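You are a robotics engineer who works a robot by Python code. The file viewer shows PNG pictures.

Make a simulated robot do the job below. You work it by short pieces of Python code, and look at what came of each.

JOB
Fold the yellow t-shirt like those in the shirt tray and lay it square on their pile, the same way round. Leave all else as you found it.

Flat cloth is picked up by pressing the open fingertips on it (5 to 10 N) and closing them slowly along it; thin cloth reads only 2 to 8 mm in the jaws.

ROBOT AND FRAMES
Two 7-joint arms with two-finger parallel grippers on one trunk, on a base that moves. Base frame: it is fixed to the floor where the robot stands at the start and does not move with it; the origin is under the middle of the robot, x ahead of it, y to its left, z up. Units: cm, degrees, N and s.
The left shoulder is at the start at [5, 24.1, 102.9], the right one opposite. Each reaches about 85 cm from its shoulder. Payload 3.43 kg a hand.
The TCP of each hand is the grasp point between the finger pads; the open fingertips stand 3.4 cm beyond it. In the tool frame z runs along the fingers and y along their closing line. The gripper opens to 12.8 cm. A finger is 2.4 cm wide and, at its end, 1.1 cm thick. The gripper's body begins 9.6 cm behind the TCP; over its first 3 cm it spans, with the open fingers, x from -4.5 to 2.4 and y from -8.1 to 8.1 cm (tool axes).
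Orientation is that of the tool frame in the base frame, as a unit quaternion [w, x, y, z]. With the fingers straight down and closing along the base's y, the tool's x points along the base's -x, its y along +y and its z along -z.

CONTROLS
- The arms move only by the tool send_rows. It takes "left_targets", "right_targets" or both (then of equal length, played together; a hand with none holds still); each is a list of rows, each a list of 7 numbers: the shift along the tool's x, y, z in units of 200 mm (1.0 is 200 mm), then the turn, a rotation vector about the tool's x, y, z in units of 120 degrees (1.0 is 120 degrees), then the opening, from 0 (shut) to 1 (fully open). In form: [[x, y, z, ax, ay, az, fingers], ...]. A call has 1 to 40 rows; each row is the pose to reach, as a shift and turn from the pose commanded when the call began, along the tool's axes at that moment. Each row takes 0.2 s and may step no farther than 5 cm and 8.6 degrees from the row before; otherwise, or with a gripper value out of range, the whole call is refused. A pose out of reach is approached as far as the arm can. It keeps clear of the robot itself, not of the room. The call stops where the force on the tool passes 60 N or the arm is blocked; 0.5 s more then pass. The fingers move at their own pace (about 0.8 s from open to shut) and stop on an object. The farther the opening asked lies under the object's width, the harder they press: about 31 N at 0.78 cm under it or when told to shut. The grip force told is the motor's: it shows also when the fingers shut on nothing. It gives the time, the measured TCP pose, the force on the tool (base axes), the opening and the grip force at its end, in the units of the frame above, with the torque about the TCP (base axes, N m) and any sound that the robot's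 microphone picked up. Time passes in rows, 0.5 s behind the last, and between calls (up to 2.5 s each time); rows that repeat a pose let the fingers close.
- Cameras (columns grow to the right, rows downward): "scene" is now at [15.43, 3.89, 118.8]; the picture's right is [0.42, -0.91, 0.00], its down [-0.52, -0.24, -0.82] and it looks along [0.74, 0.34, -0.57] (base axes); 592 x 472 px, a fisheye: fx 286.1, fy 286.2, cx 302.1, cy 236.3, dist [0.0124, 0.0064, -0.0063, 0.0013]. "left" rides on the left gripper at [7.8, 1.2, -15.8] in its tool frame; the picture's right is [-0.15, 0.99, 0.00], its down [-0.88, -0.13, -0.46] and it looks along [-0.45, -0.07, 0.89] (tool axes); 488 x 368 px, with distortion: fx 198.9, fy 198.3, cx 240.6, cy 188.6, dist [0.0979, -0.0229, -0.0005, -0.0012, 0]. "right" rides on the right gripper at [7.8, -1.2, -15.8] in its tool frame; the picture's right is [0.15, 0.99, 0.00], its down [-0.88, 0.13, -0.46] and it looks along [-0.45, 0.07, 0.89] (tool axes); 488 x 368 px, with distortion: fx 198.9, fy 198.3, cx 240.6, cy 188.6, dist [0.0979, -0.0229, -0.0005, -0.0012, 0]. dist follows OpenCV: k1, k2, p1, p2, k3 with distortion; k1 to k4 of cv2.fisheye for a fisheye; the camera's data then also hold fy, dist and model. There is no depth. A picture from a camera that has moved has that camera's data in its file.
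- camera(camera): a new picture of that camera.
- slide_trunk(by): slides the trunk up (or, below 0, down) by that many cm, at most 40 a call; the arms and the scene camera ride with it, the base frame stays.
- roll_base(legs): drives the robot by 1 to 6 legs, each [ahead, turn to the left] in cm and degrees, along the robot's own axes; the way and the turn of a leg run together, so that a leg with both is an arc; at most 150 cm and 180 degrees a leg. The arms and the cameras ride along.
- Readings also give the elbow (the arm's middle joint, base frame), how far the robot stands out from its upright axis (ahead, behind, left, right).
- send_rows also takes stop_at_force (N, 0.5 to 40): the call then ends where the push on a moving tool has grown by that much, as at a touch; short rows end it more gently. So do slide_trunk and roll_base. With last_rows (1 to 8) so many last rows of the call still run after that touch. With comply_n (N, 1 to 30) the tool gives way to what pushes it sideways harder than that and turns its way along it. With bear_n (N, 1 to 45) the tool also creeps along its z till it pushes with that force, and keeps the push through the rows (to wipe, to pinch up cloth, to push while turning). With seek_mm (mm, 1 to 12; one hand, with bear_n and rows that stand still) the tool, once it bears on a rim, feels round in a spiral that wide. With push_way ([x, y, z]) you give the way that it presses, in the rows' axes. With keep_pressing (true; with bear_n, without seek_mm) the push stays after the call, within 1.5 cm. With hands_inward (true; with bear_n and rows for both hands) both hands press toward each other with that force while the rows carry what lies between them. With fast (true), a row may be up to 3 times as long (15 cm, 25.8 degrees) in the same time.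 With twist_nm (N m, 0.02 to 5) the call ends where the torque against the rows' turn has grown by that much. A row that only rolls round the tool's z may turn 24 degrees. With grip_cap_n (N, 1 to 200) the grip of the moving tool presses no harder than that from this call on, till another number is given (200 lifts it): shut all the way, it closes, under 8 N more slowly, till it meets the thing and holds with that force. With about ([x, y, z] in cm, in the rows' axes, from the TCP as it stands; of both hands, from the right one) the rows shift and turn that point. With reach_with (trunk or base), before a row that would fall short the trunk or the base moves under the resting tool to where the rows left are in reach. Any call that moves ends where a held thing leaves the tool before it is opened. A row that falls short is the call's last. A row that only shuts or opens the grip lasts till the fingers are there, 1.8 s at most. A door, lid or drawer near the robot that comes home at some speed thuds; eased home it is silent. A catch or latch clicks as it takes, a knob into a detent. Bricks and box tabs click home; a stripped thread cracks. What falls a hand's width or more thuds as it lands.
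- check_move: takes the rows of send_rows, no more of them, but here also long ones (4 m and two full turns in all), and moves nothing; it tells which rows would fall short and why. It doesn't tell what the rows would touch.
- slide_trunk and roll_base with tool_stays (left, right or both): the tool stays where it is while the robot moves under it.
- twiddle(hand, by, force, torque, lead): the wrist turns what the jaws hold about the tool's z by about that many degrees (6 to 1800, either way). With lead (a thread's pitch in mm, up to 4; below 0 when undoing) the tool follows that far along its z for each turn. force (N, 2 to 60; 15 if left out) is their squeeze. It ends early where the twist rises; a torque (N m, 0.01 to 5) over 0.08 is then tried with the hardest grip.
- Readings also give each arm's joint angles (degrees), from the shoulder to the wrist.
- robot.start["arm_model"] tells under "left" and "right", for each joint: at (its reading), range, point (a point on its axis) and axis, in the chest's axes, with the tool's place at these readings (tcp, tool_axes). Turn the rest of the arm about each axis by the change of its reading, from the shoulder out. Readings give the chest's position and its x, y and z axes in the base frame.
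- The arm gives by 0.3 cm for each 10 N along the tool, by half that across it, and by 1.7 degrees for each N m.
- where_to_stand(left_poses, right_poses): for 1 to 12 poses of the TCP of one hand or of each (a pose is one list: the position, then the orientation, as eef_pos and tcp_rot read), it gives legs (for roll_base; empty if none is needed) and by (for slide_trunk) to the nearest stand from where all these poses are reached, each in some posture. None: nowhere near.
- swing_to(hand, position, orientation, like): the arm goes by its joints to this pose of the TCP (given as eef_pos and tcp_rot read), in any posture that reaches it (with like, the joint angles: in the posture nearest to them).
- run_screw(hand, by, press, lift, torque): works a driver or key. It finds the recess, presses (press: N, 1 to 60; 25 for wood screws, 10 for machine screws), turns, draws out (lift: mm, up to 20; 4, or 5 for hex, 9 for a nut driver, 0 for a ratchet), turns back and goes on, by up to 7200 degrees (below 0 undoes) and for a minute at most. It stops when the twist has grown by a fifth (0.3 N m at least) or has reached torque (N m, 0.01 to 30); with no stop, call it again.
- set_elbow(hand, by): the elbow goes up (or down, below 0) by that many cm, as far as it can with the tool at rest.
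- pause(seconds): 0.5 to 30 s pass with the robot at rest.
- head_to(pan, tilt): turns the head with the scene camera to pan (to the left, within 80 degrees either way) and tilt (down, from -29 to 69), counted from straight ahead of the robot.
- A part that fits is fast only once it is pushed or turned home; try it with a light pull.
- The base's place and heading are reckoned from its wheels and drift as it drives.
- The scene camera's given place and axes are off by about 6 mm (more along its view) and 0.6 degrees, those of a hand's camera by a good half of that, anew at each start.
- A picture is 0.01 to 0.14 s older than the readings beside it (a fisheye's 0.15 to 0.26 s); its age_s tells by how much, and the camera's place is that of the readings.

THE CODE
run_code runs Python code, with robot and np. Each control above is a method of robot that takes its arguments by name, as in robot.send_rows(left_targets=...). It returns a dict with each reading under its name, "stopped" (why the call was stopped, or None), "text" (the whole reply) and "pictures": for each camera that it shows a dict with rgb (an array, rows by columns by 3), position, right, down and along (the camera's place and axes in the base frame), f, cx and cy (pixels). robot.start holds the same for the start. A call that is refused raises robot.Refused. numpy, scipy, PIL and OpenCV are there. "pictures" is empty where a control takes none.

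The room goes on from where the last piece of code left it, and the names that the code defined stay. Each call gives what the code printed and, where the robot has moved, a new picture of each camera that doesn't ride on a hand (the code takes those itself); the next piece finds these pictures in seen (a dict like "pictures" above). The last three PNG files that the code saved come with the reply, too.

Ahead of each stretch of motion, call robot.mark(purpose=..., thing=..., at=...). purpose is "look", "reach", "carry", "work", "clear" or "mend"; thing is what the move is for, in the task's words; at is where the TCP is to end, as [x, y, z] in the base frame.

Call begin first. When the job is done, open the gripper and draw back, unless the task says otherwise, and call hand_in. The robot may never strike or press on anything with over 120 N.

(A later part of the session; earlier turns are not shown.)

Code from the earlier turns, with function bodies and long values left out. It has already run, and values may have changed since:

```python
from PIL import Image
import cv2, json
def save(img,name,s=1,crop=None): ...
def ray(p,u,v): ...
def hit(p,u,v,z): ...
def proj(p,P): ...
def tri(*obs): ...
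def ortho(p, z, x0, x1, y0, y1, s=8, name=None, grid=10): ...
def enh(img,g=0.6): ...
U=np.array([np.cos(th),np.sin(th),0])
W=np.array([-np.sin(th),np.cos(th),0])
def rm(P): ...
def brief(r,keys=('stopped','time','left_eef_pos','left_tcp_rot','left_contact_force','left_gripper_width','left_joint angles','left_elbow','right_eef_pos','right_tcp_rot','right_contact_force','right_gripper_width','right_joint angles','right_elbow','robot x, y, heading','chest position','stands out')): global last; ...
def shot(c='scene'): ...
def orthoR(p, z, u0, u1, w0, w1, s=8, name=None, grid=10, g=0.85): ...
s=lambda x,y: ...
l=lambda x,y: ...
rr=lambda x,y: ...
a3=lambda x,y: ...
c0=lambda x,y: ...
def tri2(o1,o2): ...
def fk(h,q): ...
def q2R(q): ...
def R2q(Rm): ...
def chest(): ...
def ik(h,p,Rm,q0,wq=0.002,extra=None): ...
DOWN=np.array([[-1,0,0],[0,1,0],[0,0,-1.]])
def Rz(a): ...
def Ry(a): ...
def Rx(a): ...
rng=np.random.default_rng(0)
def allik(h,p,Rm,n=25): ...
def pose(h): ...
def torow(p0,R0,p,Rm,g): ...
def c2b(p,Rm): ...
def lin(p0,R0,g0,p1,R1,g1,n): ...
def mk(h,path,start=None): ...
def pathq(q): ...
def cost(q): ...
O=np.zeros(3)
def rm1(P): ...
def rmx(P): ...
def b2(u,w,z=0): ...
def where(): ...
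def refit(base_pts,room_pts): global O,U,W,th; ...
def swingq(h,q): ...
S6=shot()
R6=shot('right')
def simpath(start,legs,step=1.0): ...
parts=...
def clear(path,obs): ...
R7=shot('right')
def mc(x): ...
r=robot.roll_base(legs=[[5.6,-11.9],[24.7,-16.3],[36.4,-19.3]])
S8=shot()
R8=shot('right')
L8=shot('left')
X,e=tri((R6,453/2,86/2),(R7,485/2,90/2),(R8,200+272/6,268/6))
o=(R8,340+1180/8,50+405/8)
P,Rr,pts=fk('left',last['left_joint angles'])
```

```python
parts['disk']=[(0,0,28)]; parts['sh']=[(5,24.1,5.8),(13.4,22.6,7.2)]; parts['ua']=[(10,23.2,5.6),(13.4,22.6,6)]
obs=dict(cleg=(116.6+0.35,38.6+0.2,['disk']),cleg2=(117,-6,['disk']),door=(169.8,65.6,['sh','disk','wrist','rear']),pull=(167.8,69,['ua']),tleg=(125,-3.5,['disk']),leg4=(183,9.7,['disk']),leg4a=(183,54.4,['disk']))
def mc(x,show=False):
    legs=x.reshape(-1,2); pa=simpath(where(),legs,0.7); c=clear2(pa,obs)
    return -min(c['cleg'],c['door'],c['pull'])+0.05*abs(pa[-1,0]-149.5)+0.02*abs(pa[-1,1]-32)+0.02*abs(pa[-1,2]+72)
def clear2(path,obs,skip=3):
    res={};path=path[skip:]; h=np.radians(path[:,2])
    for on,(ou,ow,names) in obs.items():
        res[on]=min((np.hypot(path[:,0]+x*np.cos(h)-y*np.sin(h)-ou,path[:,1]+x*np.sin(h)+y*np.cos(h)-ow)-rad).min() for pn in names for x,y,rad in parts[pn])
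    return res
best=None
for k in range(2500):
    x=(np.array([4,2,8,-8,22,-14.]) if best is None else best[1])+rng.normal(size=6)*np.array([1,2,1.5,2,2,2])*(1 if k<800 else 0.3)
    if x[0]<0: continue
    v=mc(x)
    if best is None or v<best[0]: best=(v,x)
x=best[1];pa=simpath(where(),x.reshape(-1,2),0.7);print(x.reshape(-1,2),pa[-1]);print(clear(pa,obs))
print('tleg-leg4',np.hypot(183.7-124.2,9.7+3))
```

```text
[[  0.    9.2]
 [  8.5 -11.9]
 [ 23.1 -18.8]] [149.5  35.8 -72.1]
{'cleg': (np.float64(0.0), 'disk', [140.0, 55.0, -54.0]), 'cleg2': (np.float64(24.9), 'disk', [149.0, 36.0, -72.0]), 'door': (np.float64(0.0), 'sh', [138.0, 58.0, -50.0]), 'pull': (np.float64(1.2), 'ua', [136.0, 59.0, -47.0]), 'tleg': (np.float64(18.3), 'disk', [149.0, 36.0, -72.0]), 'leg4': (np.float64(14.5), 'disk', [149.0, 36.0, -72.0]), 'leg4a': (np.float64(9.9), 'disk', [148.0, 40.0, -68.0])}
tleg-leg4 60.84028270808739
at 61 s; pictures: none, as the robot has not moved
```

```python
def mc(x):
    legs=x.reshape(-1,2); pa=simpath(where(),legs,0.7); c=clear2(pa,obs,skip=1)
    n0=max(2,int(max(abs(x[0]),abs(x[1]))/0.7)); c2=clear2(pa,obs,skip=n0)
    return -min(c2['cleg'],c2['door'],c2['pull'],c['cleg']+0.5,c['door'],c['pull'])+0.03*abs(pa[-1,0]-150)+0.01*abs(pa[-1,1]-34)+0.01*abs(pa[-1,2]+72)+0.01*abs(x[0])+0.003*np.abs(x[1::2]).sum()
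res=[]
for x0 in ([-10,0,8,10,8,-20,25,-12],[-8,-8,8,10,8,-12,25,-12],[-14,5,12,0,8,-15,25,-12]):
  best=None
  for k in range(1500):
    x=(np.array(x0,float) if best is None else best[1])+rng.normal(size=8)*np.array([1,2,1,2,1.5,2,2,2])*(1 if k<600 else 0.3)
    v=mc(x)
    if best is None or v<best[0]: best=(v,x)
  x=best[1];pa=simpath(where(),x.reshape(-1,2),0.7);print(x.reshape(-1,2).round(1).tolist(),pa[-1],round(best[0],2));print({k:v for k,v in clear(pa[6:],obs).items() if k in('cleg','door','pull')}); res.append(best)
```

```text
[[-10.1, 3.3], [7.6, 12.3], [6.3, -20.5], [27.2, -9.4]] [150.1  37.1 -64.9] -0.06
{'cleg': (np.float64(0.4), 'disk', [141.0, 53.0, -58.0]), 'door': (np.float64(0.4), 'sh', [136.0, 61.0, -54.0]), 'pull': (np.float64(0.9), 'ua', [136.0, 62.0, -50.0])}
[[-13.3, -0.2], [12.9, 9.9], [4.5, -13.1], [30.0, -16.7]] [150.5  33.8 -70.7] -0.04
{'cleg': (np.float64(0.3), 'disk', [141.0, 54.0, -58.0]), 'door': (np.float64(0.3), 'sh', [137.0, 60.0, -54.0]), 'pull': (np.float64(0.9), 'ua', [136.0, 62.0, -49.0])}
[[-15.8, 4.5], [15.3, 5.5], [4.2, -15.1], [24.1, -2.6]] [149.7  40.5 -58.3] -0.01
{'cleg': (np.float64(0.5), 'disk', [140.0, 55.0, -56.0]), 'door': (np.float64(0.5), 'sh', [136.0, 61.0, -54.0]), 'pull': (np.float64(0.9), 'ua', [136.0, 62.0, -50.0])}
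at 61 s; pictures: none, as the robot has not moved
```

```python
robot.mark(purpose='mend',thing='pass the gap between chair and balcony door',at=b2(145,10,108))
r=robot.set_elbow(hand='left',by=-1.5); brief(r); print(fk('left',last['left_joint angles'])[2][3])
```

```text
stopped None; time 61.8; left_eef_pos [118.5, 116.73, 87.55]; left_tcp_rot [0.181, 0.488, 0.828, -0.208]; left_contact_force [0.9, 0.3, 0.4]; left_gripper_width 12.82; left_joint angles [12.6, -0.9, -32.5, 132.0, 21.6, -112.0, 5.3]; left_elbow [105.47, 145.71, 85.0]; right_eef_pos [108.25, 92.84, 108.42]; right_tcp_rot [-0.001, 0.166, 0.986, 0.001]; right_contact_force [-0.1, 0.4, -0.1]; right_gripper_width 12.78; right_joint angles [114.1, 63.8, -81.5, 121.9, -63.7, 109.1, -116.6]; right_elbow [86.87, 74.23, 121.42]; robot x, y, heading [85.86, 129.08, -19.1]; chest position [85.67, 128.78, 114.69]; stands out [41.7, 28.0, 29.9, 57.4]; 
>> ['stops so far: 1']
[ 13.4  22.6 -29.9]
at 62 s; pictures: scene
```

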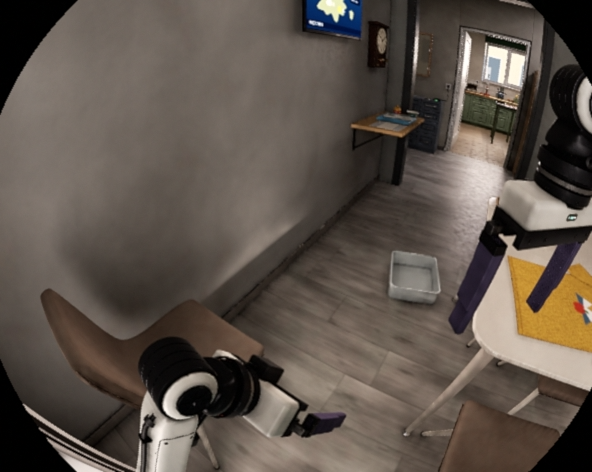

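```python
r=robot.roll_base(legs=[[-14,2]]); print(r['stopped'],end=' '); last=r; print(where())
q0=np.array(last['left_joint angles']); qt=q0+np.array([5,-7,0,0,0,4,0])
path=[]
for t in (0.25,0.5,0.75,1):
    P,Rr,pts=fk('left',q0+(qt-q0)*t); path.append((*c2b(P,Rr),1))
print(P,pts[3],pts[5])
rows=mk('left',path,start=c2b(*fk('left',q0)[:2])); t=robot.check_move(left_targets=rows)['text']; print(t)
if 'every row' in t:
    r=robot.send_rows(left_targets=rows); brief(r); print(fk('left',last['left_joint angles'])[2][3])
```

```text
None (123.4, 73.2, -48.8)
[ 37.   -5.5 -20.3] [ 15.9  18.8 -28.6] [28.8  8.8 -3.4]
every row is in reach
stopped None; time 65.1; left_eef_pos [106.15, 116.96, 94.44]; left_tcp_rot [0.259, 0.472, 0.797, -0.275]; left_contact_force [0.1, -0.3, 0.9]; left_gripper_width 12.82; left_joint angles [19.7, -4.4, -33.8, 131.9, 24.8, -106.0, 8.7]; left_elbow [94.62, 147.62, 86.17]; right_eef_pos [95.98, 97.72, 108.46]; right_tcp_rot [-0.002, 0.15, 0.989, 0.001]; right_contact_force [0.1, 0.5, -0.1]; right_gripper_width 12.78; right_joint angles [114.2, 63.8, -81.5, 121.9, -63.7, 109.1, -116.6]; right_elbow [75.09, 78.35, 121.36]; robot x, y, heading [72.22, 133.11, -17.3]; chest position [72.16, 133.22, 114.78]; stands out [44.6, 28.0, 29.6, 57.4]; 
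>> ["left joints allow a turn about the tool's z of: [350.0, -10.0]", 'stops so far: 1']
[ 17.   20.6 -28.5]
at 65 s; pictures: scene
```

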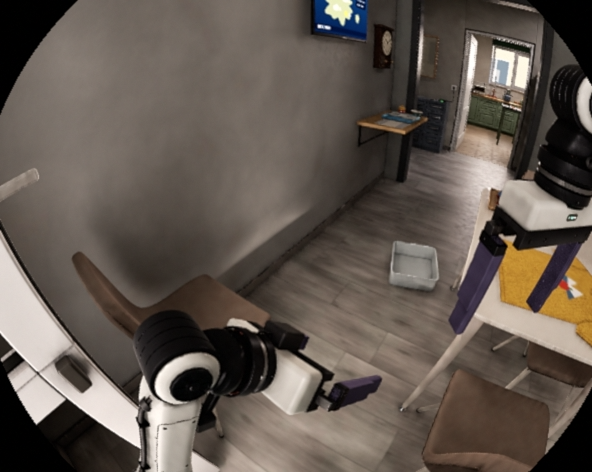

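```python
S9=shot();R9=shot('right')
save(enh(R9['rgb'],0.8),'r.png',4,(180,0,420,170)); save(enh(S9['rgb'],0.8),'a.png',6,(20,300,180,440))
print(np.array(proj(R9,b2(116.6,38.6,0.5)))*4-[720,0],np.array(proj(R9,b2(170.3,64.9,10.2)))*4-[720,0],proj(S9,b2(169.3,66.7,101.2))*6-[120,1800],proj(S9,b2(167.8,70,101.4))*6-[120,1800])
parts['sh']=[(5,24.1,5.5),(17,20.6,7.2)]; parts['ua']=[(12,22,5.6),(17,20.6,6)]; parts['wrist']=[(29,9,7)]
def mc(x):
    legs=x.reshape(-1,2); pa=simpath(where(),legs,0.7); c=clear2(pa,obs,skip=1)
    return -min(c['cleg'],c['door'],c['pull'])+0.03*abs(pa[-1,0]-149)+0.01*abs(pa[-1,1]-36)+0.005*abs(pa[-1,2]+70)+0.004*np.abs(x[1::2]).sum()
best=None
for k in range(2500):
    x=(np.array([6,8,14,-14,25,-12.]) if best is None else best[1])+rng.normal(size=6)*np.array([1,2,1.5,2,2,2])*(1 if k<900 else 0.3)
    v=mc(x)
    if best is None or v<best[0]: best=(v,x)
x=best[1];pa=simpath(where(),x.reshape(-1,2),0.7);print(x.reshape(-1,2).round(1).tolist(),pa[-1],round(best[0],2));print(clear(pa,obs))
```

```text
[244.6 306. ] [650.1 504.5] [320.6 249. ] [232.4 357. ]
[[3.4, 12.2], [17.6, -17.1], [23.3, -17.0]] [149.1  37.9 -70.8] -0.49
{'cleg': (np.float64(0.7), 'disk', [141.0, 54.0, -57.0]), 'cleg2': (np.float64(26.4), 'disk', [149.0, 38.0, -71.0]), 'door': (np.float64(0.7), 'sh', [141.0, 54.0, -58.0]), 'pull': (np.float64(2.0), 'ua', [137.0, 61.0, -51.0]), 'tleg': (np.float64(19.9), 'disk', [149.0, 38.0, -71.0]), 'leg4': (np.float64(16.1), 'disk', [149.0, 38.0, -71.0]), 'leg4a': (np.float64(9.5), 'disk', [148.0, 41.0, -69.0])}
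at 65 s; pictures: r.png, a.png
```

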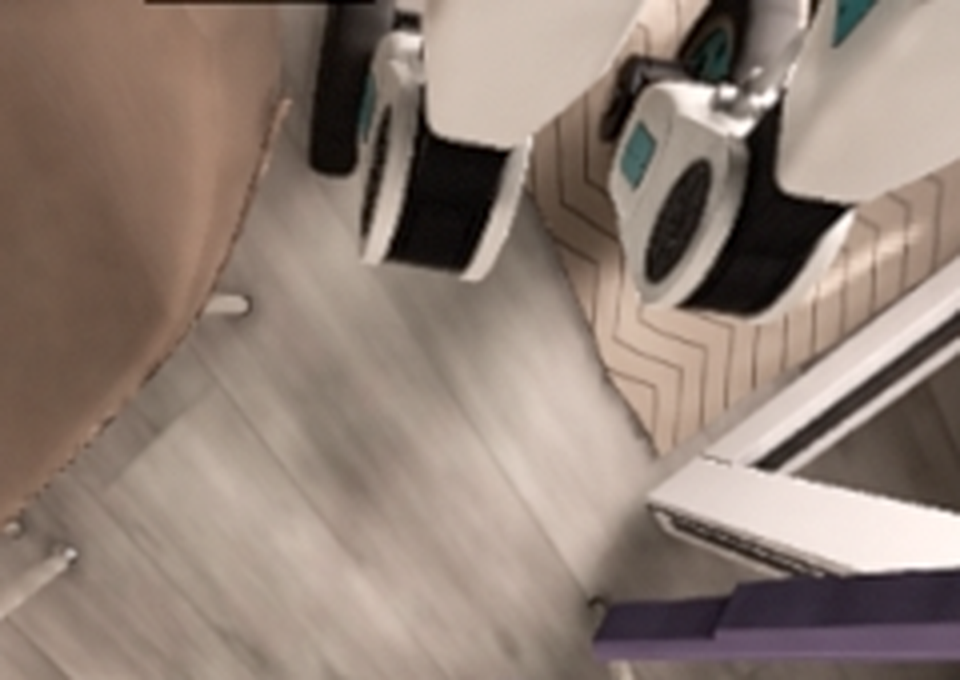

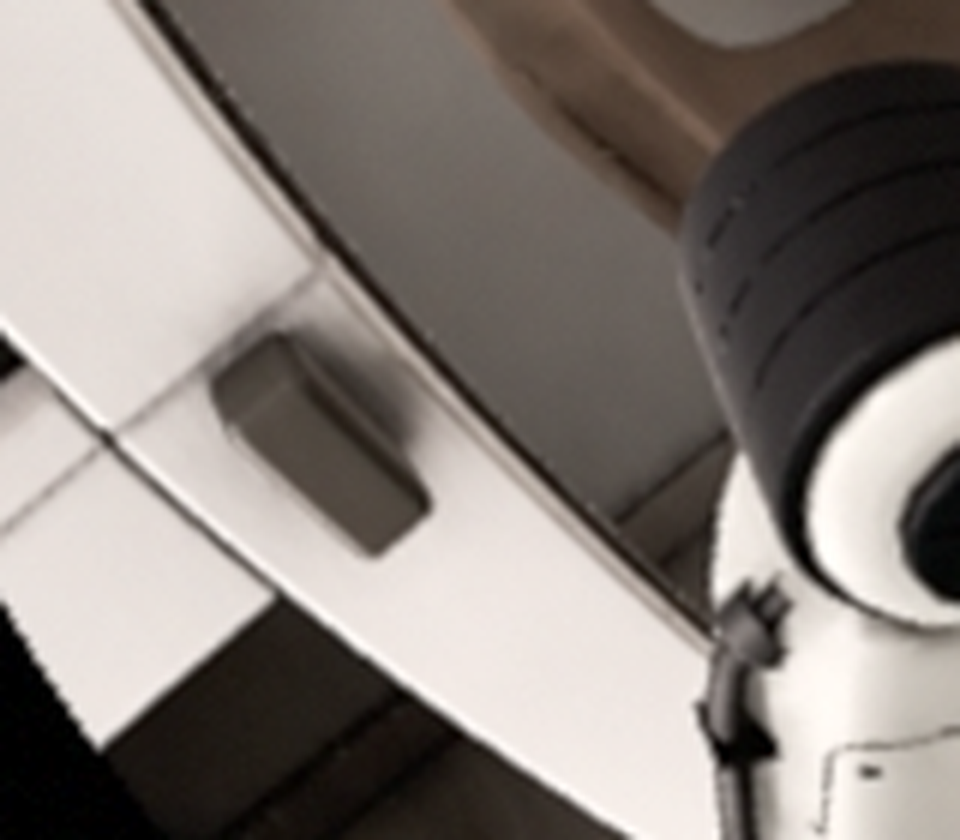

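```python
print([rm1(hit(S9,20+x/6,300+y/6,101.2)) for x,y in [(300,380),(230,430),(280,335),(210,375),(322,265),(110,432)]])
st=where(); lg=[[3.4,12.2],[11,-10.7]]
r=robot.roll_base(legs=lg); print(r['stopped']); last=r; print(where(),simpath(st,lg)[-1])
S9=shot();R9=shot('right')
save(enh(R9['rgb'],0.8),'r.png',4,(180,0,420,170))
print(np.array(proj(R9,b2(116.6,38.6,0.5)))*4-[720,0],np.array(proj(R9,b2(170.3,64.9,10.2)))*4-[720,0])
```

```text
[array([166. ,  68.7, 101.2]), array([166.1,  70.9, 101.2]), array([167.7,  68.7, 101.2]), array([168. ,  70.8, 101.2]), array([168.8,  66.9, 101.2]), array([168.5,  74.1, 101.2])]
None
(133.7, 63.9, -47.7) [134.2  63.5 -47.3]
[248.  168.7] [677.9 394.5]
at 67 s; pictures: scene, r.png
```

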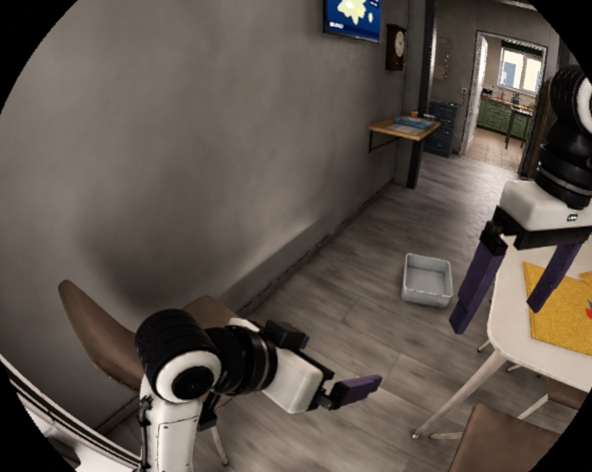

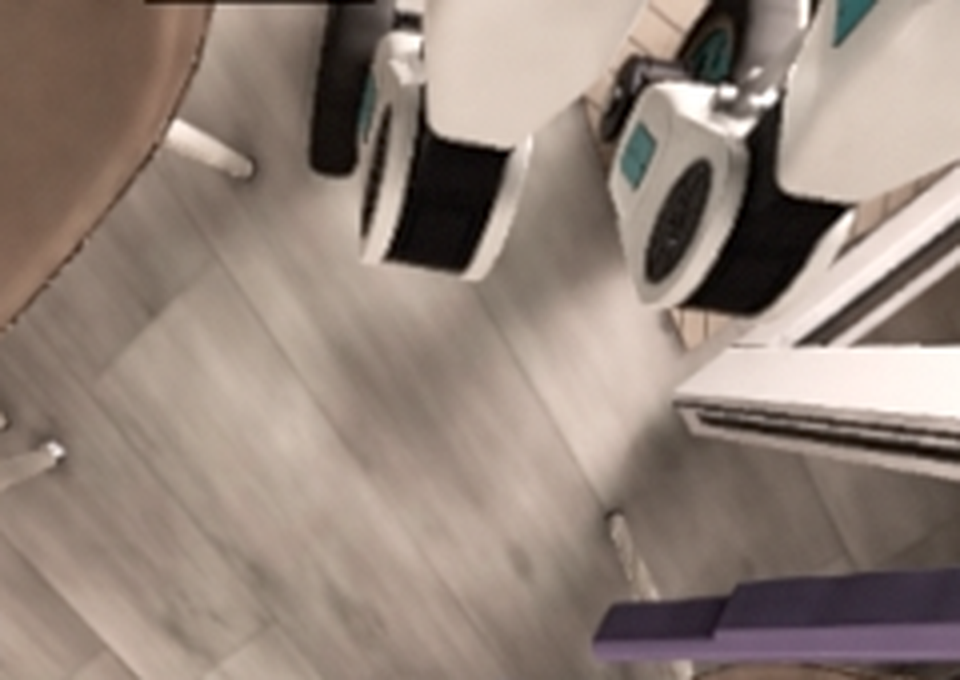

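```python
obs['pull']=(166.5,68.6,['ua']); parts['ua']=[(10.6,22.5,5.4),(14.2,21.4,6)]
def mc(x):
    legs=x.reshape(-1,2); pa=simpath(where(),legs,0.5); c=clear2(pa,obs,skip=0)
    return -min(c['cleg'],c['door'],c['pull'])+0.02*abs(pa[-1,0]-148.5)+0.01*abs(pa[-1,1]-38)+0.003*abs(pa[-1,2]+70)+0.004*np.abs(x[1::2]).sum()
best=None
for k in range(2000):
    x=(np.array([8,-7,22,-15.]) if best is None else best[1])+rng.normal(size=4)*np.array([1,2,1.5,2])*(1 if k<700 else 0.3)
    v=mc(x)
    if best is None or v<best[0]: best=(v,x)
x=best[1];lg=x.reshape(-1,2).round(1).tolist();pa=simpath(where(),lg,0.5);print(lg,pa[-1],round(best[0],2));print(clear(pa,obs))
if min(clear2(pa,obs,0).values())>0.3:
    r=robot.roll_base(legs=lg); brief(r); print(where())
    R10=shot('right'); save(enh(R10['rgb'],0.8),'r.png',2); S10=shot()
```

```text
[[9.6, -7.7], [20.7, -14.7]] [149.1  38.  -70.1] -0.56
{'cleg': (np.float64(0.7), 'disk', [141.0, 54.0, -57.0]), 'cleg2': (np.float64(26.5), 'disk', [149.0, 38.0, -70.0]), 'door': (np.float64(0.7), 'sh', [141.0, 54.0, -58.0]), 'pull': (np.float64(0.7), 'ua', [135.0, 62.0, -50.0]), 'tleg': (np.float64(20.0), 'disk', [149.0, 38.0, -70.0]), 'leg4': (np.float64(16.2), 'disk', [149.0, 38.0, -70.0]), 'leg4a': (np.float64(9.5), 'disk', [148.0, 40.0, -68.0])}
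stopped None; time 69.9; left_eef_pos [138.5, 88.6, 94.42]; left_tcp_rot [0.203, 0.614, 0.693, -0.319]; left_contact_force [-0.2, 0.6, -0.2]; left_gripper_width 12.82; left_joint angles [19.7, -4.4, -33.8, 131.9, 24.8, -106.0, 8.7]; left_elbow [139.1, 121.45, 86.24]; right_eef_pos [121.74, 74.54, 108.49]; right_tcp_rot [-0.001, 0.334, 0.943, 0.001]; right_contact_force [-0.5, 0.2, -0.3]; right_gripper_width 12.78; right_joint angles [114.1, 63.9, -81.4, 121.9, -63.6, 109.2, -116.6]; right_elbow [95.41, 64.62, 121.46]; robot x, y, heading [112.71, 116.69, -39.3]; chest position [112.78, 116.14, 114.79]; stands out [44.6, 28.0, 29.6, 57.4]; 
>> ['stops so far: 1']
(149.5, 37.9, -70.8)
at 70 s; pictures: scene, r.png
```

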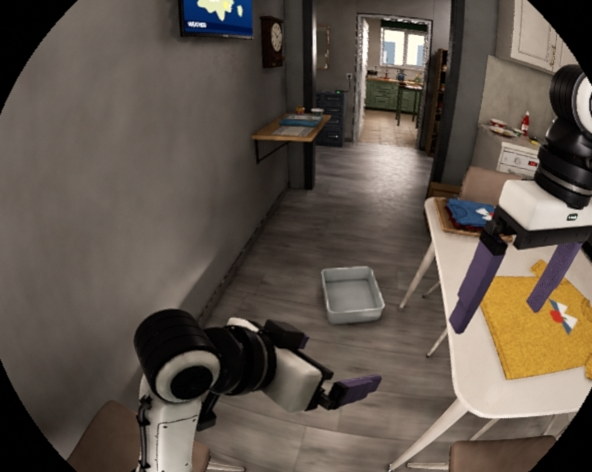

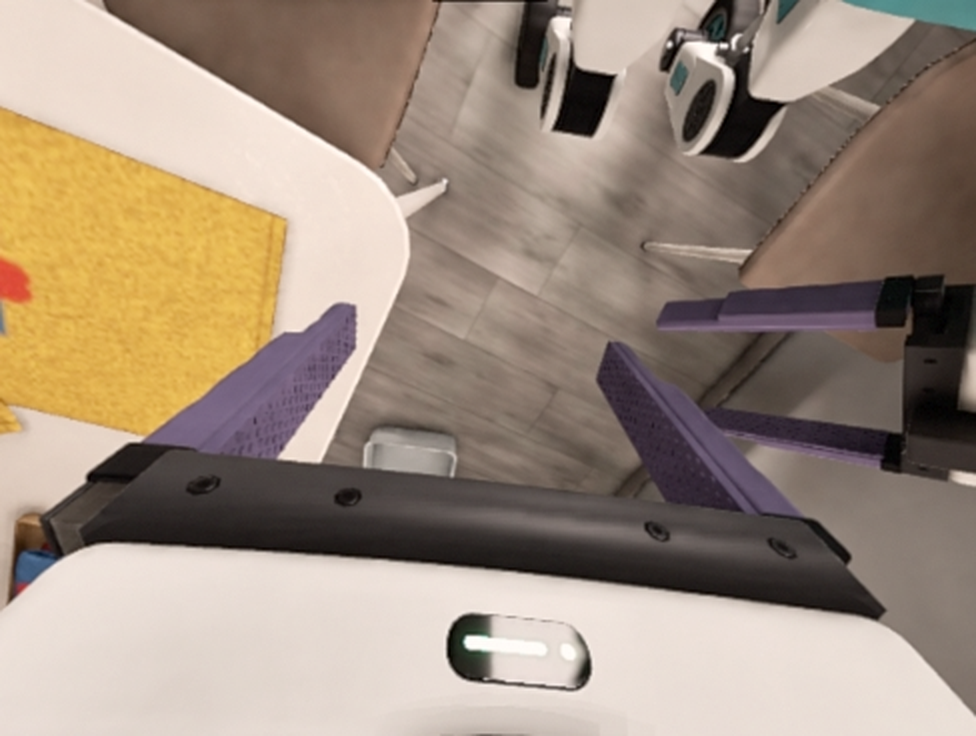

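```python
def reachable(h,p,Rm,g=0):
    p0,R0=pose(h)
    t=robot.check_move(**{h+'_targets':[[float(v) for v in torow(p0,R0,p,Rm,g)]]})['text']
    return ('every row' in t) or ('another posture' in t), t
import time
t0=time.time()
for z in (-41,-30):
  for y in (0,-10,-18):
    Rm=Ry(50)@DOWN   # fingers back-down
    out=[]
    for x in (20,17,15,13,11,9,7):
        tip=np.array([x,y,z]); ok,t=reachable('right',*c2b(tip-3.4*Rm[:,2],Rm)); out.append((x,ok))
    print(z,y,out,Rm[:,2])
print(t,time.time()-t0)
for n,(p,x,y) in dict(tleg=(R10,444,185),cleg=(R10,413,179),leg4b=(R10,645,246),tlegS=(S10,2*391,2*468),leg4S=(S10,2*244,2*469),tleg2=(S10,2*401,2*307),cleg3=(S10,2*428,2*356),tub1=(S10,2*330,2*323),tub2=(S10,2*381,2*318)).items():
    print(n,rm1(hit(p,x/2,y/2,0.5)))
print([rm1(hit(R10,x/2,y/2,75)) for x,y in [(409,250),(385,335),(327,460),(287,220),(150,432)]])
```

```text
-41 0 [(20, False), (17, False), (15, False), (13, True), (11, False), (9, False), (7, False)] [-0.8  0.  -0.6]
-41 -10 [(20, True), (17, False), (15, False), (13, False), (11, False), (9, False), (7, False)] [-0.8  0.  -0.6]
-41 -18 [(20, True), (17, True), (15, True), (13, True), (11, False), (9, False), (7, False)] [-0.8  0.  -0.6]
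-30 0 [(20, False), (17, False), (15, False), (13, False), (11, False), (9, False), (7, False)] [-0.8  0.  -0.6]
-30 -10 [(20, True), (17, True), (15, False), (13, False), (11, False), (9, False), (7, False)] [-0.8  0.  -0.6]
-30 -18 [(20, True), (17, True), (15, True), (13, True), (11, False), (9, False), (7, False)] [-0.8  0.  -0.6]
right hand would fall short: row 1 (row 1: the arm would meet the robot's body; short by 10.0 cm and 15.0 degrees; no clear posture reaches the last pose from here; it does with the base -10.0 cm ahead and 0.0 to the left; with reach_with the robot looks for a place from which the rows are in reach) 20.114667892456055
tleg [124.1  -3.4   0.5]
cleg [116.1  -6.1   0.5]
leg4b [183.2   9.6   0.5]
tlegS [122.8  -4.7   0.5]
leg4S [182.    9.5   0.5]
tleg2 [ 123.4 -100.2    0.5]
cleg3 [107.4 -66.7   0.5]
tub1 [164.1 -79.1   0.5]
tub2 [135.4 -89.1   0.5]
[array([127.8,  -6.9,  75. ]), array([129.3, -18.3,  75. ]), array([129.2, -41.4,  75. ]), array([114.7, -10.5,  75. ]), array([106.1, -47.4,  75. ])]
at 70 s; pictures: scene
```

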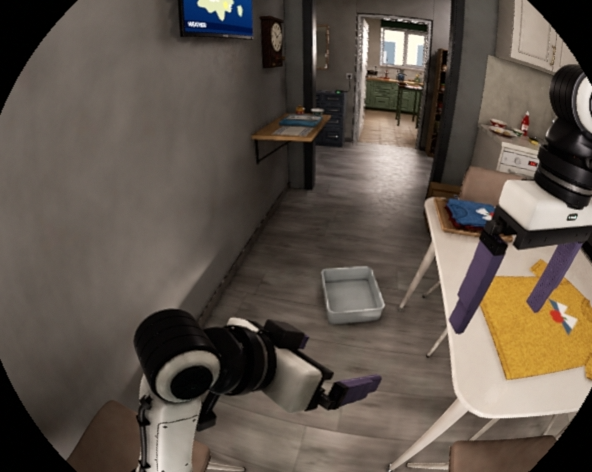

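```python
obs=dict(tleg=(123.9+1.0,-3.6+0.2,['disk']),leg4=(182.9-0.5,9.6-0.1,['disk']),leg4a=(182.5,54.4,['disk']),cleg=(117,38.8,['disk']),tab=(128,-7,['hipR']),tab2=(129.3,-20,['hipR']),tab3=(129.3,-35,['hipR']))
def mc(x):
    legs=x.reshape(-1,2); pa=simpath(where(),legs,0.7); c=clear2(pa,obs,skip=0)
    return -min(c['tleg'],c['leg4'])+0.05*abs(pa[-1,0]-155.5)+0.02*abs(pa[-1,1]+20)+0.02*abs(pa[-1,2]+90)+0.003*np.abs(x[1::2]).sum()
best=None
for k in range(2500):
    x=(np.array([10,-15,16,4,33,-8.]) if best is None else best[1])+rng.normal(size=6)*np.array([1,2,1.5,2,1,2])*(1 if k<900 else 0.3)
    v=mc(x)
    if best is None or v<best[0]: best=(v,x)
x=best[1];lg=x.reshape(-1,2).round(1).tolist();pa=simpath(where(),lg,0.5);print(lg,pa[-1],round(best[0],2));print(clear(pa,obs))
```

```text
[[10.9, -20.1], [21.3, 12.1], [26.5, -11.6]] [155.6 -20.3 -90.4] -1.27
{'tleg': (np.float64(1.5), 'disk', [154.0, 1.0, -81.0]), 'leg4': (np.float64(1.4), 'disk', [154.0, 4.0, -80.0]), 'leg4a': (np.float64(8.9), 'disk', [150.0, 38.0, -71.0]), 'cleg': (np.float64(4.5), 'disk', [150.0, 38.0, -71.0]), 'tab': (np.float64(4.4), 'hipR', [155.0, -4.0, -83.0]), 'tab2': (np.float64(3.8), 'hipR', [156.0, -20.0, -90.0]), 'tab3': (np.float64(7.9), 'hipR', [156.0, -20.0, -90.0])}
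at 70 s; pictures: none, as the robot has not moved
```

```python
robot.mark(purpose='reach',thing='yellow t-shirt (drive to the free side of the table)',at=b2(110,-30,108))
st=where(); lg1=[[10.9,-20.1],[12,6.8]]
r=robot.roll_base(legs=lg1); print(r['stopped']); last=r; print(where(),simpath(st,lg1)[-1])
R11=shot('right'); S11=shot(); save(enh(R11['rgb'],0.8),'r.png',2)
print(proj(R11,b2(124.1,-3.4,0.5))*2,proj(R11,b2(183.2,9.6,0.5))*2)
```

```text
None
(151.5, 14.5, -83.9) [151.7  15.2 -84.1]
[481.  122.8] [718.9 128.1]
at 73 s; pictures: scene, r.png
```

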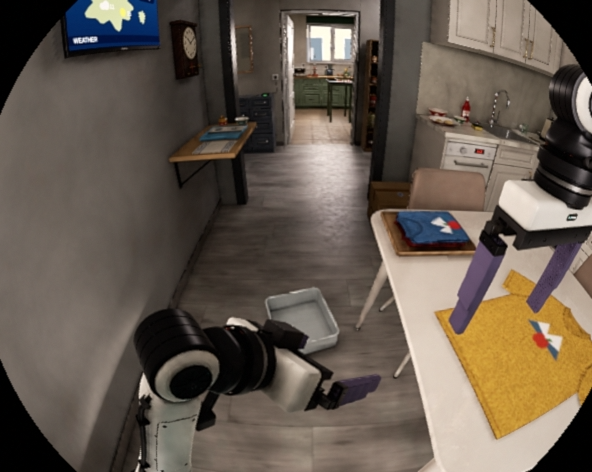

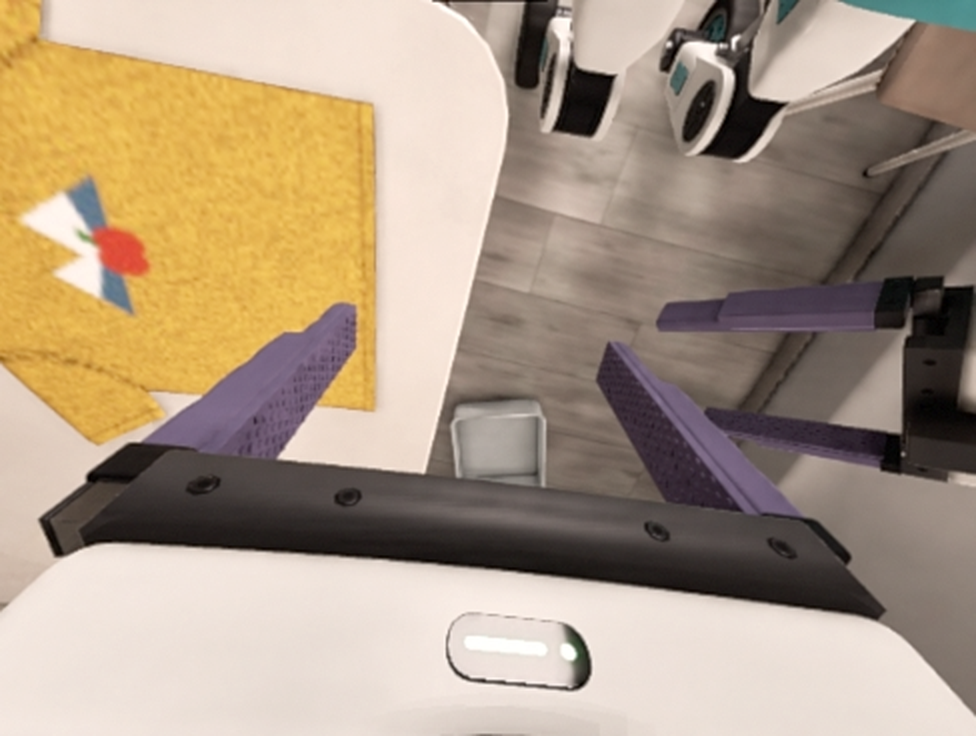

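```python
print([rm1(hit(R11,x/2,y/2,75)) for x,y in [(373,105),(375,411),(506,130),(425,472),(470,20)]], rm1(hit(R11,868/2,173/2,0.5)))
def mc(x):
    legs=x.reshape(-1,2); pa=simpath(where(),legs,0.7); c=clear2(pa,obs,skip=0)
    return -min(c['tleg'],c['leg4'])+0.05*abs(pa[-1,0]-156)+0.02*abs(pa[-1,1]+25)+0.02*abs(pa[-1,2]+90)+0.003*np.abs(x[1::2]).sum()
best=None
for k in range(1500):
    x=(np.array([8,6,32,-11.]) if best is None else best[1])+rng.normal(size=4)*np.array([1,2,1.5,2])*(1 if k<600 else 0.3)
    v=mc(x)
    if best is None or v<best[0]: best=(v,x)
x=best[1];lg=x.reshape(-1,2).round(1).tolist();pa=simpath(where(),lg,0.5);print(lg,pa[-1],round(best[0],2));print(clear(pa,obs))
hc=rm1(hit(R11,373/2,105/2,75))
if abs(hc[0]-114.7)<0.8:
    r=robot.roll_base(legs=lg); print(r['stopped']); last=r; print(where())
    R12=shot('right'); S12=shot(); save(enh(R12['rgb'],0.9),'r.png',2)
```

```text
[array([114.8, -11. ,  75. ]), array([119.5, -46.8,  75. ]), array([128.2,  -9.5,  75. ]), array([128.5, -56.1,  75. ]), array([122.7,  -2.5,  75. ])] [225.4   8.9   0.5]
[[5.5, 6.8], [34.3, -12.8]] [156.3 -24.9 -89.9] -1.37
{'tleg': (np.float64(1.5), 'disk', [154.0, 2.0, -80.0]), 'leg4': (np.float64(1.4), 'disk', [153.0, 4.0, -79.0]), 'leg4a': (np.float64(22.5), 'disk', [152.0, 14.0, -84.0]), 'cleg': (np.float64(14.2), 'disk', [152.0, 14.0, -84.0]), 'tab': (np.float64(4.5), 'hipR', [155.0, -3.0, -82.0]), 'tab2': (np.float64(4.4), 'hipR', [156.0, -19.0, -88.0]), 'tab3': (np.float64(6.6), 'hipR', [156.0, -25.0, -90.0])}
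None
(156.3, -24.7, -90.9)
at 75 s; pictures: scene, r.png
```

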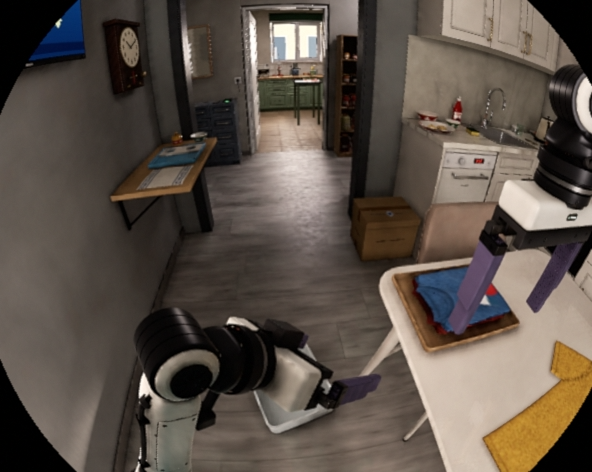

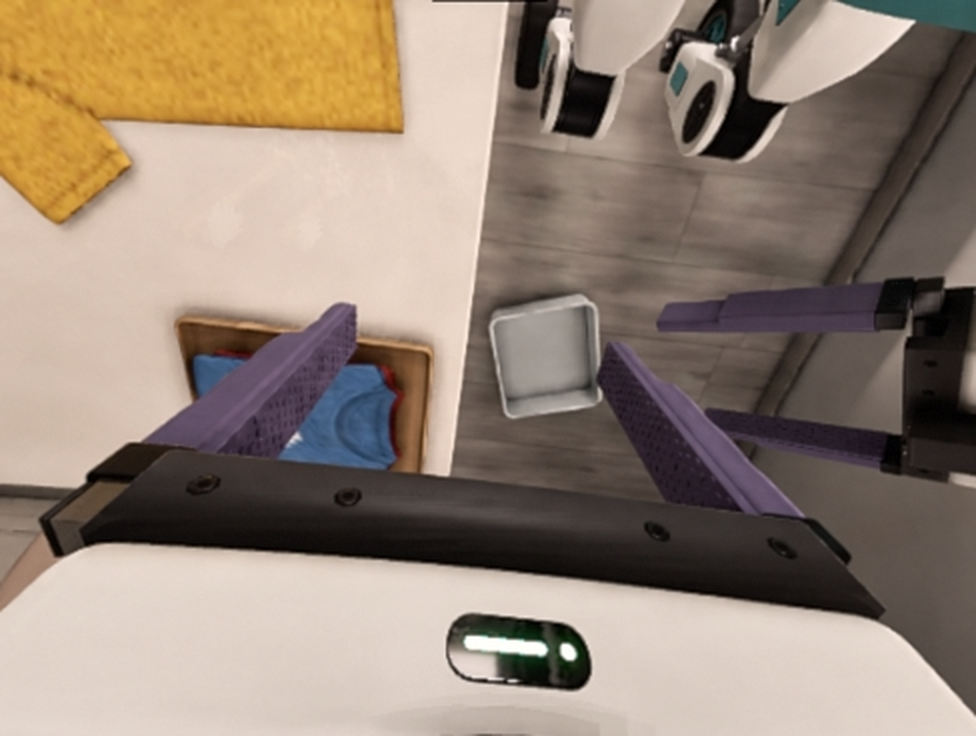

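```python
X,e=tri((R11,375/2,411/2),(R12,403/2,133/2),(S12,483,439)); print('hem L',rm1(X),e)
X,e=tri((R11,97/2,444/2),(R12,60/2,223/2),(S12,556,341)); print('sleeve tip',rm1(X),e)
X,e=tri((R10,287/2,220/2),(R11,373/2,105/2)); print('hem R',rm1(X),e)
a=orthoR(R11,75,60,135,-75,5,11,'a.png',5); b=orthoR(S11,75,60,135,-75,5,11,'b.png',5)
print('tub',[rm1(hit(R12,x/2,y/2,9)) for x,y in [(490,318),(595,303),(600,403),(508,417)]])
```

```text
hem L [119.3 -46.9  75.5] [0.35, 0.58, 0.56]
sleeve tip [ 83.3 -61.7  75.4] [0.39, 0.52, 0.75]
hem R [114.4 -10.9  73.9] [0.13, 0.13]
tub [array([135.8, -87.3,   9. ]), array([165.8, -78.8,   9. ]), array([ 176.5, -111.9,    9. ]), array([ 147. , -121.5,    9. ])]
at 75 s; pictures: a.png, b.png
```

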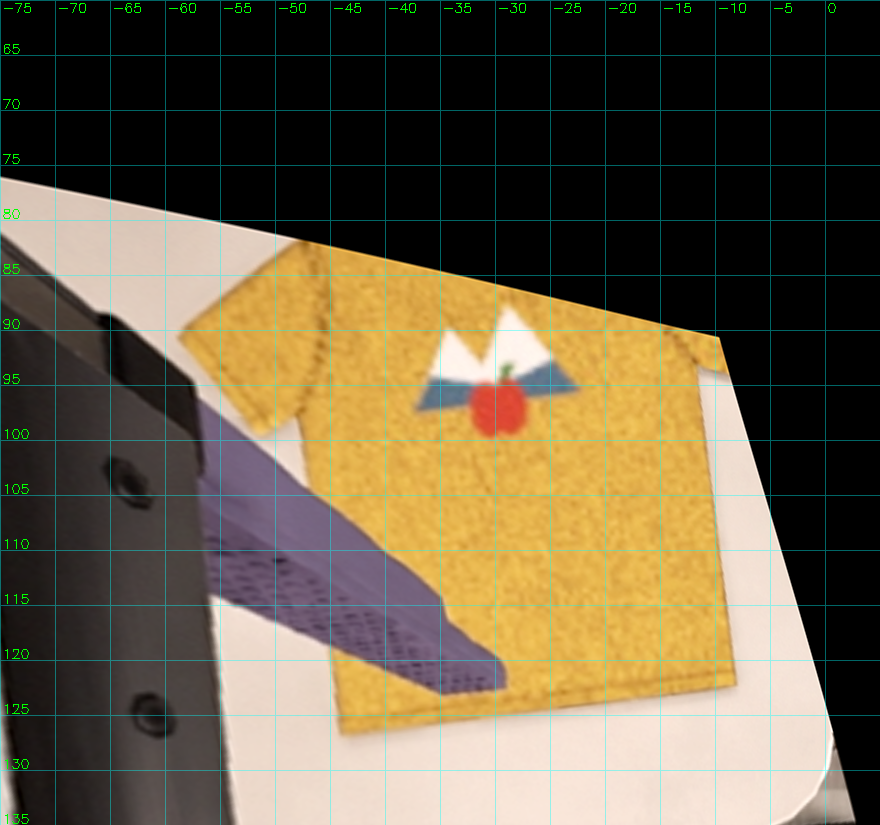

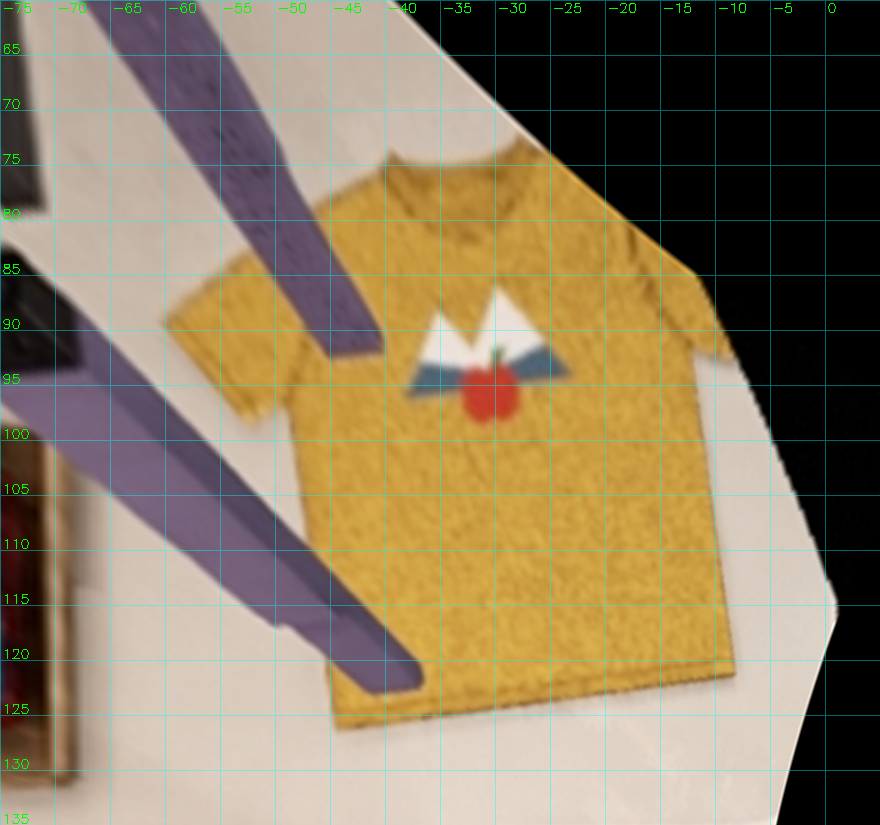

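```python
def toolR(head,tilt=0,roll=0,flip=False):
    # fingers down, closing across the direction 'head' (deg); tilt>0: fingers point along head; roll>0: hand leans to the left of head
    return Rz(head)@Rx(-roll)@Ry(-tilt)@DOWN@(Rz(180) if flip else np.eye(3))
def spheres(h,q):
    P,Rr,pts=fk(h,q); out=[]
    for t in np.linspace(0,1,5): out.append((*(pts[1]+(pts[3]-pts[1])*t),6))
    for t in np.linspace(0.2,1,5): out.append((*(pts[3]+(pts[5]-pts[3])*t),5.8))
    for l,rad in (([0,0,-17],4.8),([-1,5,-9.5],4),([-1,-5,-9.5],4),([0,0,-3],2.5),([7.8,0,-16.5],3)): out.append((*(P+Rr@np.array(l)),rad))
    return np.array(out)
def bodygap(S):
    s=S[3:]; d=np.maximum(np.abs(s[:,:3]-[0,0,-18])-[12,18,27],0); g=np.linalg.norm(d,axis=1)-s[:,3]
    return min(g.min(),(np.linalg.norm(s[:,:3]-[9,0,16],axis=1)-9-s[:,3]).min())
def armgap(A,B): return (np.linalg.norm(A[:,None,:3]-B[None,:,:3],axis=2)-A[:,None,3]-B[None,:,3]).min()
def r2c(base,zc,tip,Rm):
    u,w,h=base; A=Rz(h); p=np.array(tip,float)-3.4*Rm[:,2]
    return A.T@(p-[u,w,zc]),A.T@Rm
QL=np.array([95,40,-80,70,100,-90,60.]);QR=np.array([110,50,-85,100,-70,100,-110.])
def evalpose(base,zc,Lp,Rp,verbose=False):
    o=[];S=[]
    for h,(tip,Rm),q0 in (('left',Lp,QL),('right',Rp,QR)):
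        p,Rc=r2c(base,zc,tip,Rm); wr=p-23.6*Rc[:,2]; d=np.linalg.norm(wr-[5,24.1 if h=='left' else -24.1,0])
        q,e,a,pts=ik(h,p,Rc,q0,wq=0.004); o.append((round(d,1),round(e,1),round(a,0))); S.append(spheres(h,q))
        if verbose: print('   ',h,p,q,pts[3])
    return o,round(armgap(*S),1),round(bodygap(S[0]),1),round(bodygap(S[1]),1)
keys={'pinch':(([71,-24.8,75.3],toolR(187.4,28)),([112.2,-19.4,75.3],toolR(187.4,0))),
      'top':(([79,-8,117],toolR(185,55)),([120,-5,115],toolR(185,30))),
      'end':(([79,-45,76],toolR(185,15,20)),([120,-41,76],toolR(185,0,0))),
      'f2a':(([84,-11,75.3],toolR(185,20)),([120,-15,75.3],toolR(185,0))),
      'f2b':(([86,-39,77],toolR(185,10,20)),([121,-28,77],toolR(185,0)))}
for base in [(153,-42,130),(153,-44,140),(151.5,-43,150),(153,-40,140)]:
  for zc in (108,):
    print(base,zc)
    for k,(a,b) in keys.items(): print('  ',k,evalpose(base,zc,a,b))
```

```text
(153, -42, 130) 108
   pinch ([(np.float64(57.3), np.float64(0.0), np.float64(0.0)), (np.float64(56.4), np.float64(0.0), np.float64(0.0))], np.float64(13.7), np.float64(17.2), np.float64(8.2))
   top ([(np.float64(61.5), np.float64(0.2), np.float64(0.0)), (np.float64(49.9), np.float64(0.0), np.float64(0.0))], np.float64(9.7), np.float64(8.6), np.float64(11.9))
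   end ([(np.float64(45.2), np.float64(0.0), np.float64(0.0)), (np.float64(51.9), np.float64(4.1), np.float64(6.0))], np.float64(8.6), np.float64(23.4), np.float64(4.1))
   f2a ([(np.float64(58.3), np.float64(0.0), np.float64(0.0)), (np.float64(49.2), np.float64(0.0), np.float64(0.0))], np.float64(11.3), np.float64(14.2), np.float64(10.6))
   f2b ([(np.float64(40.8), np.float64(0.0), np.float64(0.0)), (np.float64(47.7), np.float64(0.0), np.float64(0.0))], np.float64(16.2), np.float64(23.4), np.float64(9.1))
(153, -44, 140) 108
   pinch ([(np.float64(62.4), np.float64(0.8), np.float64(1.0)), (np.float64(52.9), np.float64(0.0), np.float64(0.0))], np.float64(8.4), np.float64(11.8), np.float64(10.4))
   top ([(np.float64(67.0), np.float64(3.7), np.float64(5.0)), (np.float64(47.3), np.float64(0.0), np.float64(0.0))], np.float64(10.0), np.float64(7.6), np.float64(14.7))
   end ([(np.float64(47.9), np.float64(0.0), np.float64(0.0)), (np.float64(48.7), np.float64(0.0), np.float64(0.0))], np.float64(11.6), np.float64(22.0), np.float64(6.7))
   f2a ([(np.float64(64.0), np.float64(1.9), np.float64(3.0)), (np.float64(45.6), np.float64(0.0), np.float64(0.0))], np.float64(6.1), np.float64(9.9), np.float64(12.9))
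   f2b ([(np.float64(44.2), np.float64(0.0), np.float64(0.0)), (np.float64(44.2), np.float64(0.0), np.float64(0.0))], np.float64(18.7), np.float64(21.7), np.float64(10.7))
(151.5, -43, 150) 108
   pinch ([(np.float64(64.8), np.float64(2.5), np.float64(3.0)), (np.float64(47.4), np.float64(0.0), np.float64(0.0))], np.float64(8.7), np.float64(10.3), np.float64(12.7))
   top ([(np.float64(69.4), np.float64(5.3), np.float64(8.0)), (np.float64(42.9), np.float64(0.0), np.float64(0.0))], np.float64(10.3), np.float64(6.4), np.float64(17.4))
   end ([(np.float64(49.6), np.float64(0.0), np.float64(0.0)), (np.float64(44.9), np.float64(0.0), np.float64(0.0))], np.float64(13.6), np.float64(20.0), np.float64(6.9))
   f2a ([(np.float64(66.6), np.float64(3.5), np.float64(5.0)), (np.float64(39.9), np.float64(0.0), np.float64(0.0))], np.float64(6.5), np.float64(8.7), np.float64(15.2))
   f2b ([(np.float64(46.2), np.float64(0.0), np.float64(0.0)), (np.float64(39.3), np.float64(0.0), np.float64(0.0))], np.float64(18.7), np.float64(19.6), np.float64(12.3))
(153, -40, 140) 108
   pinch ([(np.float64(60.2), np.float64(0.0), np.float64(0.0)), (np.float64(52.8), np.float64(0.0), np.float64(0.0))], np.float64(10.7), np.float64(13.9), np.float64(9.9))
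   top ([(np.float64(63.9), np.float64(1.7), np.float64(3.0)), (np.float64(45.9), np.float64(0.0), np.float64(0.0))], np.float64(9.5), np.float64(7.7), np.float64(14.1))
   end ([(np.float64(47.6), np.float64(0.0), np.float64(0.0)), (np.float64(50.3), np.float64(2.1), np.float64(3.0))], np.float64(10.0), np.float64(22.6), np.float64(4.8))
   f2a ([(np.float64(61.0), np.float64(0.0), np.float64(0.0)), (np.float64(45.1), np.float64(0.0), np.float64(0.0))], np.float64(6.8), np.float64(10.7), np.float64(12.2))
   f2b ([(np.float64(43.3), np.float64(0.0), np.float64(0.0)), (np.float64(44.9), np.float64(0.0), np.float64(0.0))], np.float64(18.5), np.float64(22.4), np.float64(10.0))
at 75 s; pictures: none, as the robot has not moved
```

```python
def orthoR(p,z,u0,u1,w0,w1,s=8,name=None,grid=10,g=0.85,marks=()):
    us=np.arange(u0,u1,1/s);ws=np.arange(w0,w1,1/s)
    A,B=np.meshgrid(us,ws,indexing='ij')
    P=O+A[...,None]*U+B[...,None]*W+np.array([0,0,z])
    uv=proj(p,P).astype(np.float32)
    im=cv2.remap(enh(p['rgb'],g),uv[...,0],uv[...,1],cv2.INTER_CUBIC)
    if grid:
        ov=im.copy()
        xs=range(int(np.ceil(u0/grid)*grid),int(u1)+1,grid); ys=range(int(np.ceil(w0/grid)*grid),int(w1)+1,grid)
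        for x in xs: rr=int((x-u0)*s); cv2.line(ov,(0,rr),(im.shape[1],rr),(0,255,255),1)
        for y in ys: c=int((y-w0)*s); cv2.line(ov,(c,0),(c,im.shape[0]),(0,255,255),1)
        im=cv2.addWeighted(im,0.65,ov,0.35,0)
        for x in xs: cv2.putText(im,str(x),(2,int((x-u0)*s)-2),0,0.45,(0,255,0),1)
        for y in ys: cv2.putText(im,str(y),(int((y-w0)*s)+2,12),0,0.45,(0,255,0),1)
    for m in marks: cv2.drawMarker(im,(int((m[1]-w0)*s),int((m[0]-u0)*s)),(255,0,255),cv2.MARKER_CROSS,14,2)
    if name: Image.fromarray(im).save(name)
    return im
robot.mark(purpose='reach',thing='yellow t-shirt',at=b2(112,-19,100))
r=robot.roll_base(legs=[[16.8,-10],[0,-130]]); print(r['stopped']); last=r; print(where())
r=robot.head_to(pan=42,tilt=42); brief(r)
S13=shot(); L13=shot('left'); R13=shot('right')
orthoR(S13,75,55,135,-105,5,9,'a.png',5); save(enh(R13['rgb'],0.9),'r.png',2); save(enh(L13['rgb'],1),'l.png',2)
```

```text
None
(154.6, -41.7, 131.3)
stopped None; time 83.8; left_eef_pos [124.61, 67.45, 94.38]; left_tcp_rot [-0.275, 0.796, -0.471, -0.261]; left_contact_force [-0.1, 0.1, 0.1]; left_gripper_width 12.82; left_joint angles [19.7, -4.3, -33.8, 131.8, 24.8, -106.0, 8.8]; left_elbow [136.08, 36.59, 86.15]; right_eef_pos [134.87, 86.62, 108.36]; right_tcp_rot [0.0, 0.989, -0.149, 0.001]; right_contact_force [0.8, 0.1, 0.1]; right_gripper_width 12.78; right_joint angles [113.9, 64.0, -81.1, 122.1, -63.6, 109.3, -116.4]; right_elbow [155.91, 105.6, 121.03]; robot x, y, heading [158.64, 51.49, 162.8]; chest position [158.53, 51.31, 114.72]; stands out [44.6, 28.0, 29.6, 57.5]; 
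>> ['stops so far: 1']
at 84 s; pictures: scene, a.png, r.png, l.png
```

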